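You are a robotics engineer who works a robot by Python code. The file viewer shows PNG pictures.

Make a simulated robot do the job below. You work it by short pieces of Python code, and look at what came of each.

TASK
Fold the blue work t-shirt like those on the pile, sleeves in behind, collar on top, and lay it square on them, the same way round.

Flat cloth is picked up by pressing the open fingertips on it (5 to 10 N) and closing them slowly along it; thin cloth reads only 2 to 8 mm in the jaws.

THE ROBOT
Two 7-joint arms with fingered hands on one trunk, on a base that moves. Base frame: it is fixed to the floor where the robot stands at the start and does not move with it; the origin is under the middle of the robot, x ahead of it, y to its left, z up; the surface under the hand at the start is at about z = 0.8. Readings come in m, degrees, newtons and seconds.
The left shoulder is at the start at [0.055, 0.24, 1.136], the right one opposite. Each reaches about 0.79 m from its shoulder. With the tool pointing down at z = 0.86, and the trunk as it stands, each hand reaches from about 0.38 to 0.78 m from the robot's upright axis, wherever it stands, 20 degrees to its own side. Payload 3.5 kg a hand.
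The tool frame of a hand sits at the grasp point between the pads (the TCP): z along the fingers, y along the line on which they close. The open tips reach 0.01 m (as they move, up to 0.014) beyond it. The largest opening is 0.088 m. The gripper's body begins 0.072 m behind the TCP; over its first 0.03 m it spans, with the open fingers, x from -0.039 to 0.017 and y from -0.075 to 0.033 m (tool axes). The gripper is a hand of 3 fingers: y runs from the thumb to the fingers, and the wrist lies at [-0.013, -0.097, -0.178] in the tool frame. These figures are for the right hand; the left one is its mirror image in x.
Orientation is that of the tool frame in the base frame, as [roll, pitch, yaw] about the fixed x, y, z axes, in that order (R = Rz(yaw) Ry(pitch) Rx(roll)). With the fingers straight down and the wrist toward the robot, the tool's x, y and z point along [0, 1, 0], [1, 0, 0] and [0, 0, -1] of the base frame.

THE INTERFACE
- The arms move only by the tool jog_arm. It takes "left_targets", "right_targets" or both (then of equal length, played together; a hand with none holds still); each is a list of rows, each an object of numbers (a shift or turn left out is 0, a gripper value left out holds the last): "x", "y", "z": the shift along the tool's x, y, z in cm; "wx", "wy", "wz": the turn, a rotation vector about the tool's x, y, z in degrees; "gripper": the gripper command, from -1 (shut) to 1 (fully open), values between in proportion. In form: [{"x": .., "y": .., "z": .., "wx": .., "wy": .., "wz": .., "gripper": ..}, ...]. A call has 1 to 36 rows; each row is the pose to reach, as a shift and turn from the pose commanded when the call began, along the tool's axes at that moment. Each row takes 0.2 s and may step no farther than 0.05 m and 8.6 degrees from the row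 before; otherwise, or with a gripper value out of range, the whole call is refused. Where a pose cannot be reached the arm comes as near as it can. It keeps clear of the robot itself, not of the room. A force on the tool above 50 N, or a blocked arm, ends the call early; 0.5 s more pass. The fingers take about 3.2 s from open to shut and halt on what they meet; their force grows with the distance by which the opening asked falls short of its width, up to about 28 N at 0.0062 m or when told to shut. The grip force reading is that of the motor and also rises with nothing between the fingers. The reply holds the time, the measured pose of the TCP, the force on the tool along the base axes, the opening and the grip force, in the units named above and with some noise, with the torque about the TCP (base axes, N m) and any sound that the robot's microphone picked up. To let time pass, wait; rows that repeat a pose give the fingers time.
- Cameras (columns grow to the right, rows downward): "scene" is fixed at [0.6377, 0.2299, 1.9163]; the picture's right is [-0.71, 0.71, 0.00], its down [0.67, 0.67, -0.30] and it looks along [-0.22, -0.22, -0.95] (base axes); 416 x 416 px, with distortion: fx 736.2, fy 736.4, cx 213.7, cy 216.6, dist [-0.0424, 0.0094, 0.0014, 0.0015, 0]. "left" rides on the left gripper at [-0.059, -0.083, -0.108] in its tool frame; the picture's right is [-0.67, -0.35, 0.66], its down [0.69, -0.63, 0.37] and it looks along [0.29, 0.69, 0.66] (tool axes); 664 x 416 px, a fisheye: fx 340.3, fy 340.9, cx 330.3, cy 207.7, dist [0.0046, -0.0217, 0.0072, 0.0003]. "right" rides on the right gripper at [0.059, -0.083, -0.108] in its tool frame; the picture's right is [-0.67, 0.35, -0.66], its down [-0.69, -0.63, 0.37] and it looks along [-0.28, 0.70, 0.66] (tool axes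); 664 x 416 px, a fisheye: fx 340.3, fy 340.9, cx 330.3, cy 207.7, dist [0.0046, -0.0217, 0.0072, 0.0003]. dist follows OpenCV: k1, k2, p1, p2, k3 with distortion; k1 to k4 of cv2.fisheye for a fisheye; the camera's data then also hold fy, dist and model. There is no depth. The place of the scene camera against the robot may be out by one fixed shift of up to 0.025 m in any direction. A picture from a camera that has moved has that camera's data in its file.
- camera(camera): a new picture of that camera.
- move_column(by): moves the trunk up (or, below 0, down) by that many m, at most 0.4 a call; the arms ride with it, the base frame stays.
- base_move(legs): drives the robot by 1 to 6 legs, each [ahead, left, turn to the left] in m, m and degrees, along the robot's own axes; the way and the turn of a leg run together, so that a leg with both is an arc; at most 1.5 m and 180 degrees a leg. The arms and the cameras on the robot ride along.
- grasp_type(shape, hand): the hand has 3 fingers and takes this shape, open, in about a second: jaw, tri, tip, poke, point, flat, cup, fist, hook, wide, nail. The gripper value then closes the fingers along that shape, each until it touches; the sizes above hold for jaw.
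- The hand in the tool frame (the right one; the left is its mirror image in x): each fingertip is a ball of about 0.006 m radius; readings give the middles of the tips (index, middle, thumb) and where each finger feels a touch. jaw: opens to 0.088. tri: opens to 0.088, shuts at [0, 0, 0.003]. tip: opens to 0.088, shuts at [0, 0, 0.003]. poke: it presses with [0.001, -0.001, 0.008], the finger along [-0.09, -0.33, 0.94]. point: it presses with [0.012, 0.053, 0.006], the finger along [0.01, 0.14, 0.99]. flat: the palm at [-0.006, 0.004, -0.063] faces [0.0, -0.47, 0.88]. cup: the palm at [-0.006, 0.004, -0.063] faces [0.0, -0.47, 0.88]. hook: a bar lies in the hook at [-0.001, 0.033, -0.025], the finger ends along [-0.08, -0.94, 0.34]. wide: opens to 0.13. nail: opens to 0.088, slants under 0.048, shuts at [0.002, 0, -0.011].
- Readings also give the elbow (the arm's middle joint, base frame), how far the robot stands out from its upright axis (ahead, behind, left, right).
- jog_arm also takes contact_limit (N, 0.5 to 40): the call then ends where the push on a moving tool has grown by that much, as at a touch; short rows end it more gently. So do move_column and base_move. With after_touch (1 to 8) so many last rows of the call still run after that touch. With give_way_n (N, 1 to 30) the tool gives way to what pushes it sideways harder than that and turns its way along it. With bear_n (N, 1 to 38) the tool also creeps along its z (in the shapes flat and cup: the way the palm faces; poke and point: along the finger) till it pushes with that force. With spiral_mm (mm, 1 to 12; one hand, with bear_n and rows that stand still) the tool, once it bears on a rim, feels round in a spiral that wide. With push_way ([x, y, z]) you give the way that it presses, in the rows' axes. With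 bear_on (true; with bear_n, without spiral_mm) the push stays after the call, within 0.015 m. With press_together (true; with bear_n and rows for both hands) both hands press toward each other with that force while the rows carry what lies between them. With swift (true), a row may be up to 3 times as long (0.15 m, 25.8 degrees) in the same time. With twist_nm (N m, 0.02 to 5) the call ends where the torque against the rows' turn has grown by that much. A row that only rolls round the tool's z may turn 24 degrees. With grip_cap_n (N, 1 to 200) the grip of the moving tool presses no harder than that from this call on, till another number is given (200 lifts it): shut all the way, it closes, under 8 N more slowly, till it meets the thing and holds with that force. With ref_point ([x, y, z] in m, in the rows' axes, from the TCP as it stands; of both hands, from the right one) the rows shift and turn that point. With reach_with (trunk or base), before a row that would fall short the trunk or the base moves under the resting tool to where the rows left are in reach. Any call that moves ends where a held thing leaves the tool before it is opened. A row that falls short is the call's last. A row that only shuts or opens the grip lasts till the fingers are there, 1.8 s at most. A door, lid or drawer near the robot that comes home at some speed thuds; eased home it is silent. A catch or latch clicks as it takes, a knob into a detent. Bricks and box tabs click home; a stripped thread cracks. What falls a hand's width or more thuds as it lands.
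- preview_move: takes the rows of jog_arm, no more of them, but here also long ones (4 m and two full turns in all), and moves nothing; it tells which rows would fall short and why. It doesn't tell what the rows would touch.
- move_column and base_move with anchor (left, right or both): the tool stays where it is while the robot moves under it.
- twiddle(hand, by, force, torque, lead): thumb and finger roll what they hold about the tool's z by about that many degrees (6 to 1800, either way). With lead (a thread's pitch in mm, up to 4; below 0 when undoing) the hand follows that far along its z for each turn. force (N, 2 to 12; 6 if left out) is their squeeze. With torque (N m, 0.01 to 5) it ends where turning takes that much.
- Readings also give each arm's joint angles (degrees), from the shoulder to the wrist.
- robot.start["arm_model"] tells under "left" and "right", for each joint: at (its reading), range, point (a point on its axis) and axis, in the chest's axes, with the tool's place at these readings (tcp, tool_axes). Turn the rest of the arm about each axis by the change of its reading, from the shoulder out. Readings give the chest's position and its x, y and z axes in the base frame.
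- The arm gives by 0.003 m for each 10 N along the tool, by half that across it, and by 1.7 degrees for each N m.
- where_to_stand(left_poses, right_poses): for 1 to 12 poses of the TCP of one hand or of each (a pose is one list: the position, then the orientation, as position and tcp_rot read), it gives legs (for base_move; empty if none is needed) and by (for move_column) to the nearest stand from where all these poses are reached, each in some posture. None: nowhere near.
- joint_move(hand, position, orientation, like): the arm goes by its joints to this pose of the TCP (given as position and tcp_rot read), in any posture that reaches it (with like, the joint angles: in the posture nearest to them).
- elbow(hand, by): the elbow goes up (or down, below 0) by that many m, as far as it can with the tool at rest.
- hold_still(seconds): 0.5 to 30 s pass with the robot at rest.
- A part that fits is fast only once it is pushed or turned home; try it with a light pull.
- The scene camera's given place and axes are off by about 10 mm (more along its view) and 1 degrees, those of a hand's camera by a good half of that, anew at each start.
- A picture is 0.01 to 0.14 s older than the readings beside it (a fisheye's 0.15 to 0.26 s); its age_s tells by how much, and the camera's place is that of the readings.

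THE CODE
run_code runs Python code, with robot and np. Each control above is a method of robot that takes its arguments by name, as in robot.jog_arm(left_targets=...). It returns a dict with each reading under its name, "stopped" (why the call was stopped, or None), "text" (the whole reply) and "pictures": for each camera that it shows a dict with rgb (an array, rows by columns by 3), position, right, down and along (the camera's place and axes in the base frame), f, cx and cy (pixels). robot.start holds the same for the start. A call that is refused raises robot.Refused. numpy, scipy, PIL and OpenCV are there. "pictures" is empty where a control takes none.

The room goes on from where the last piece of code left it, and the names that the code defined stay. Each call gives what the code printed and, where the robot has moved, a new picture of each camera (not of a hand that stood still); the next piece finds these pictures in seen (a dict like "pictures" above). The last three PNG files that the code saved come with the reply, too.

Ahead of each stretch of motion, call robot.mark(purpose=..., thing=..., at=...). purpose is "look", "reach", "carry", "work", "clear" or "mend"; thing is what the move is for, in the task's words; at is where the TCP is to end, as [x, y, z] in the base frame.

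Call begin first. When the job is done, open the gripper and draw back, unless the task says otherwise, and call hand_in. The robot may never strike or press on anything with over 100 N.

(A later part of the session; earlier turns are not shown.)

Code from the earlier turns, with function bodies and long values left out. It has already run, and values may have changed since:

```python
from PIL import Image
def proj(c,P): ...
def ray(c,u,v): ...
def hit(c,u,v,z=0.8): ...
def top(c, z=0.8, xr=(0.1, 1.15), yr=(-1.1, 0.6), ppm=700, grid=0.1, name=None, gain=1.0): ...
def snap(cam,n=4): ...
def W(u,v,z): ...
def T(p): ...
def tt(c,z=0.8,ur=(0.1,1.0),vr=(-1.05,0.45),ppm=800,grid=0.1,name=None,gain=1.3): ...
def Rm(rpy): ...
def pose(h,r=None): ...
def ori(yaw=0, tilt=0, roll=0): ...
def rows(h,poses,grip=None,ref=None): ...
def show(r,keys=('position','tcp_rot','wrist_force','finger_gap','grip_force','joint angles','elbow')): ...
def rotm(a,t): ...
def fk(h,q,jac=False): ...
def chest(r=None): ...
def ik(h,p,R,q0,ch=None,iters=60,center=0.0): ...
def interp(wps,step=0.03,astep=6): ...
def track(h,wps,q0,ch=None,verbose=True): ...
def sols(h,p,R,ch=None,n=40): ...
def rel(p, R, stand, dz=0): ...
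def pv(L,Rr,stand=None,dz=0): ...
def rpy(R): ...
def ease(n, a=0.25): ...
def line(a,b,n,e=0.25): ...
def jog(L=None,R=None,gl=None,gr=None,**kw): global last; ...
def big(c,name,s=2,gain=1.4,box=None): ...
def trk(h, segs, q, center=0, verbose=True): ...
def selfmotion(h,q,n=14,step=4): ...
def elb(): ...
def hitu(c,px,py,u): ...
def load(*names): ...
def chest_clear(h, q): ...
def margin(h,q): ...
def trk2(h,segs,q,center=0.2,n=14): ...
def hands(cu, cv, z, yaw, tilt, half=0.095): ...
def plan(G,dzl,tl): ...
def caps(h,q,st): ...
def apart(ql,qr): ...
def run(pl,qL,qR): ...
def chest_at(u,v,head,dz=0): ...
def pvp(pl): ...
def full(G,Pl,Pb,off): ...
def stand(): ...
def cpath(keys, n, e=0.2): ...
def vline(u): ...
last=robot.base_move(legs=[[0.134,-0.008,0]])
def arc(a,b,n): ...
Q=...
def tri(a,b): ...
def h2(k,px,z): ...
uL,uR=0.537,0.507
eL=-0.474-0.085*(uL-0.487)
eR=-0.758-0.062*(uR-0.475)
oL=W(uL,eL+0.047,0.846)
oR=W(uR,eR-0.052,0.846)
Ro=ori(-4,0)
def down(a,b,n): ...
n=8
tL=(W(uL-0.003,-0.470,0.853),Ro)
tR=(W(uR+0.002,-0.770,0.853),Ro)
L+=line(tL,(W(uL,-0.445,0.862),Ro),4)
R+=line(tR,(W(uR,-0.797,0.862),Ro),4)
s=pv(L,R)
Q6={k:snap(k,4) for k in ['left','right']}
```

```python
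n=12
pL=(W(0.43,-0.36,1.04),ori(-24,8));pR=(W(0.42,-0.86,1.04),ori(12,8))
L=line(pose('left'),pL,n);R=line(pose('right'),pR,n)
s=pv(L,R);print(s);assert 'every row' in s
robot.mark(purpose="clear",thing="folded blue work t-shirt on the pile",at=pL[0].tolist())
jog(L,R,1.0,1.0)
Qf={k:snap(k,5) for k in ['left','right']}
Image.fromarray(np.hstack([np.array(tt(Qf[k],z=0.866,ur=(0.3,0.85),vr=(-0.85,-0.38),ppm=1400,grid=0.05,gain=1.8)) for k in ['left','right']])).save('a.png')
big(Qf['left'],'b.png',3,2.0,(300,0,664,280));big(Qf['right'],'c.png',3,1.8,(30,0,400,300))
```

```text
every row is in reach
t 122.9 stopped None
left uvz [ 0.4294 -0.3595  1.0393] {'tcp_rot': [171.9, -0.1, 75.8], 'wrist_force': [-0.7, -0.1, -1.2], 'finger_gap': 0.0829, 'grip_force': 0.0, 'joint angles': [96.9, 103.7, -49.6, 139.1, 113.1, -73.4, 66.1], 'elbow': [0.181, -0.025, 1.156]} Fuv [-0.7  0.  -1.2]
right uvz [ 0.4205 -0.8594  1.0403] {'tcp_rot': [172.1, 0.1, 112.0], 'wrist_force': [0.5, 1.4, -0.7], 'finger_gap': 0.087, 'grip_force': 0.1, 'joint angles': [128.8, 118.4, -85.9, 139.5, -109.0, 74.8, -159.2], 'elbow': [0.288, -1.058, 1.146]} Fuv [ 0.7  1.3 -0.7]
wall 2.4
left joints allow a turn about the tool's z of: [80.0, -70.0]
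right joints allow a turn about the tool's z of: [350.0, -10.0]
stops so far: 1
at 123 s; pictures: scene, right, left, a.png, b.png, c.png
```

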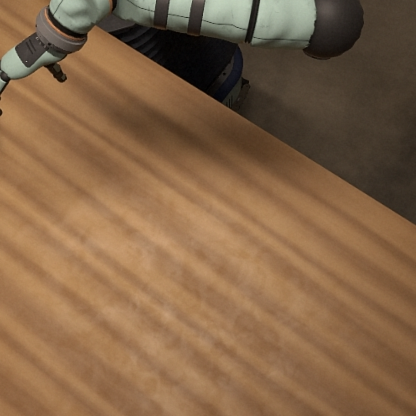

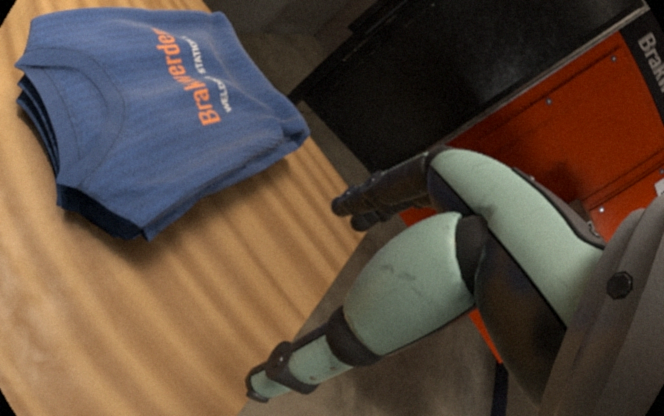

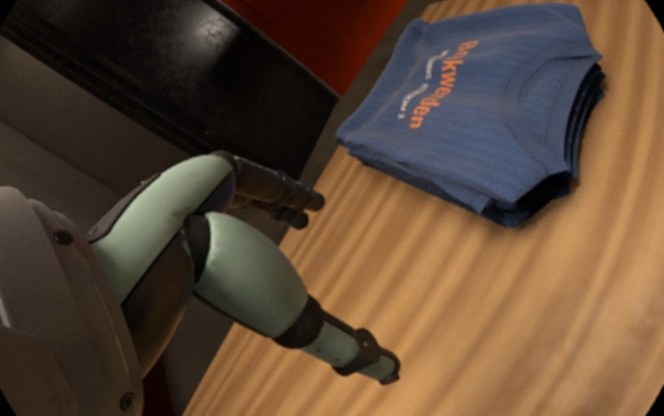

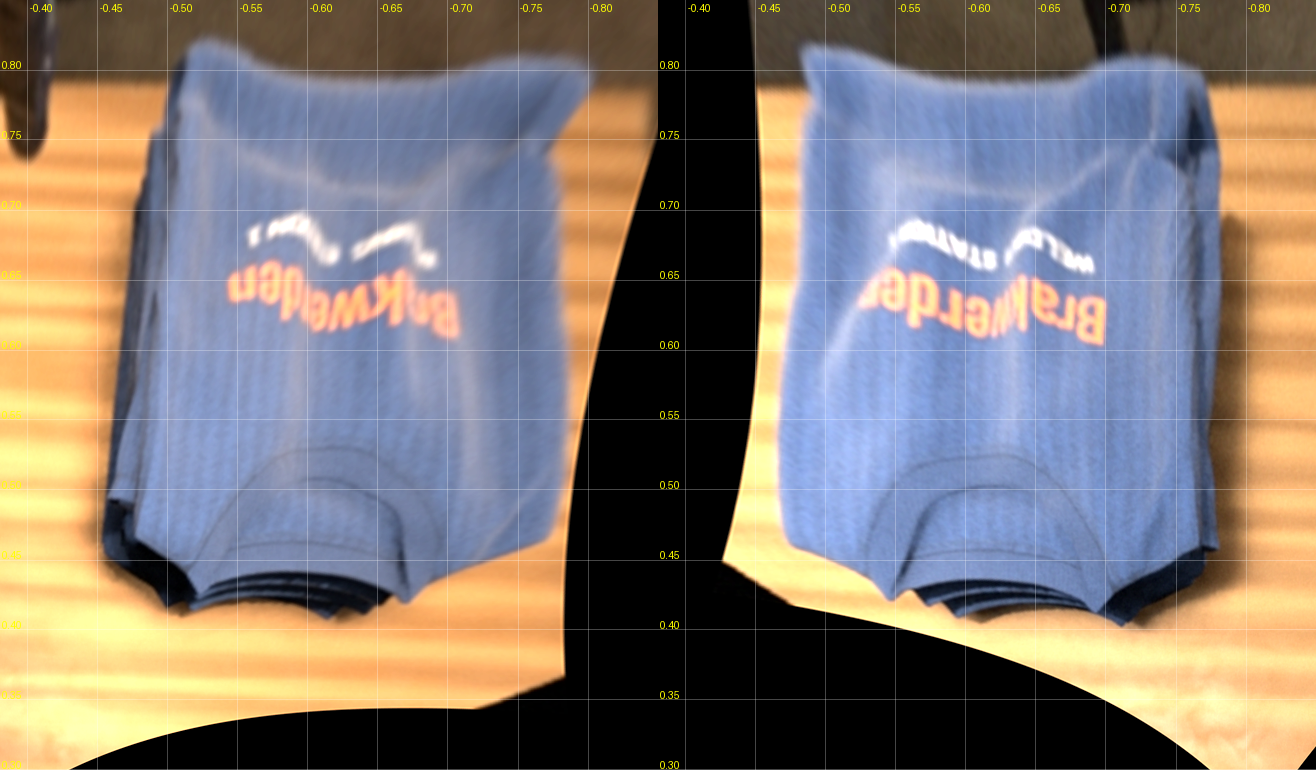

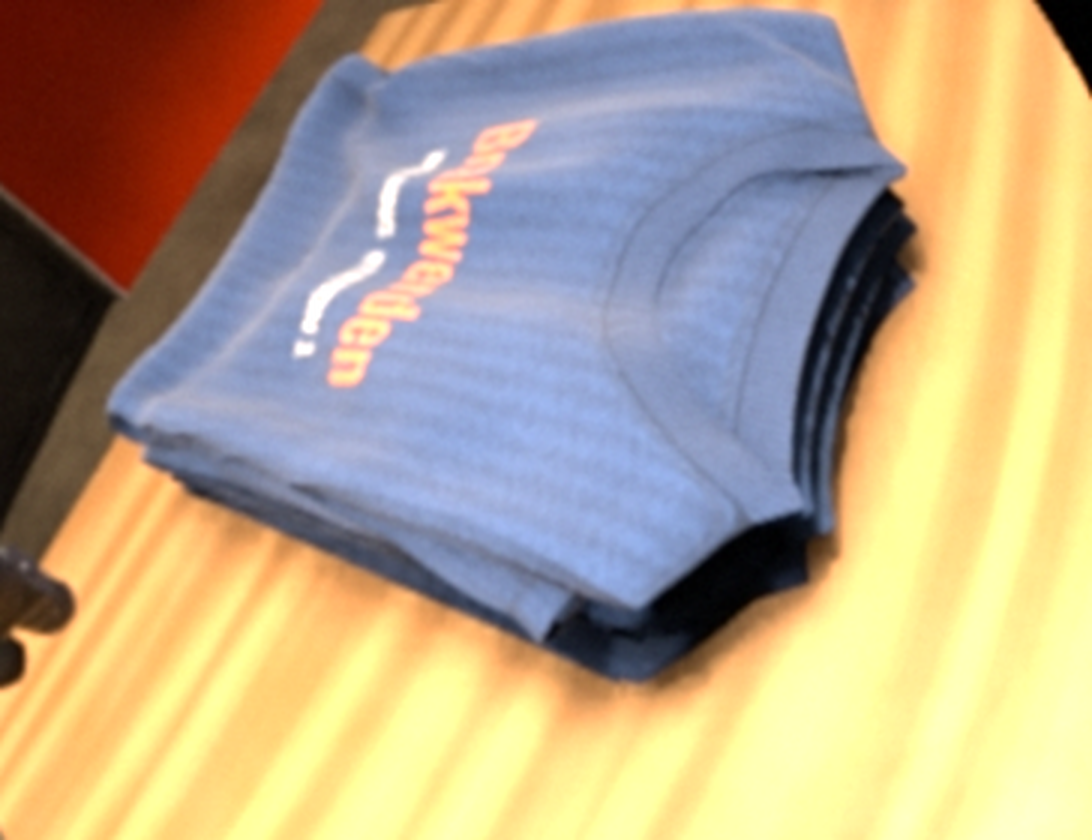

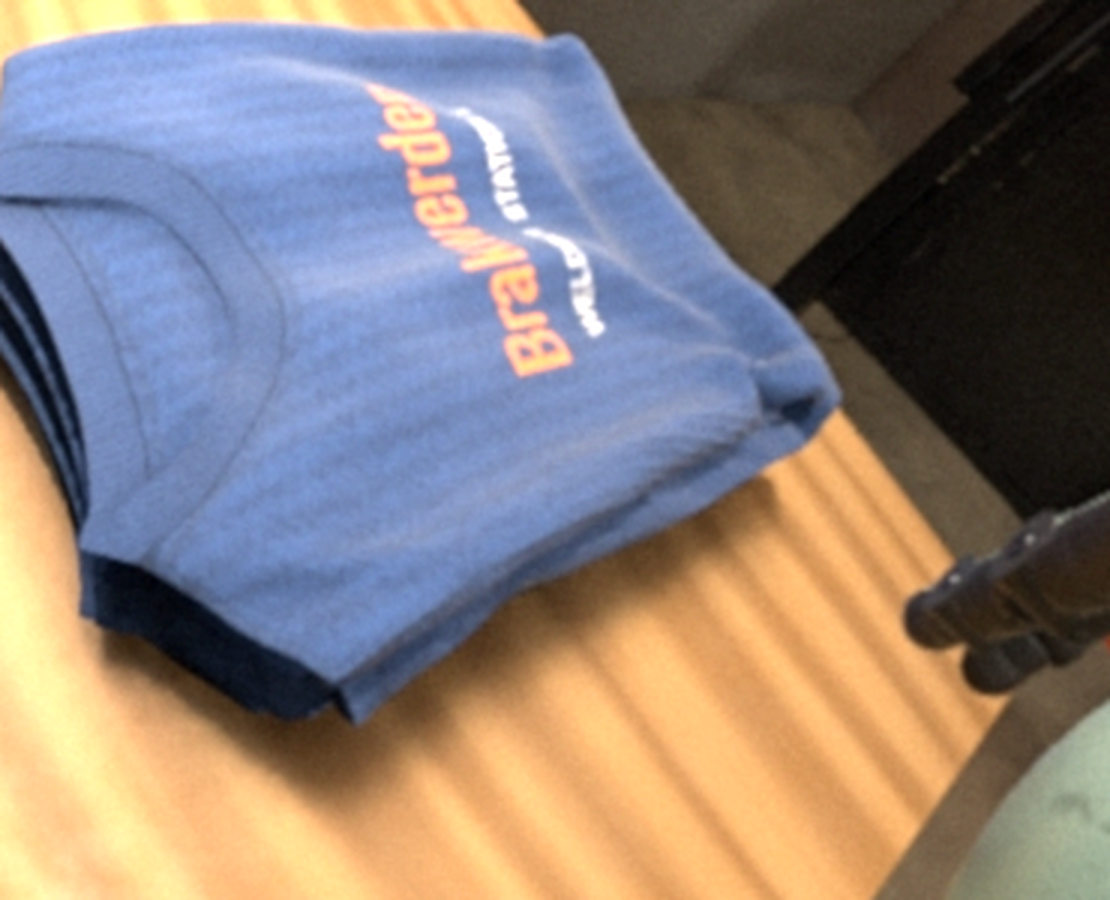

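Request:
hand_in()

```text
Handed in.
```

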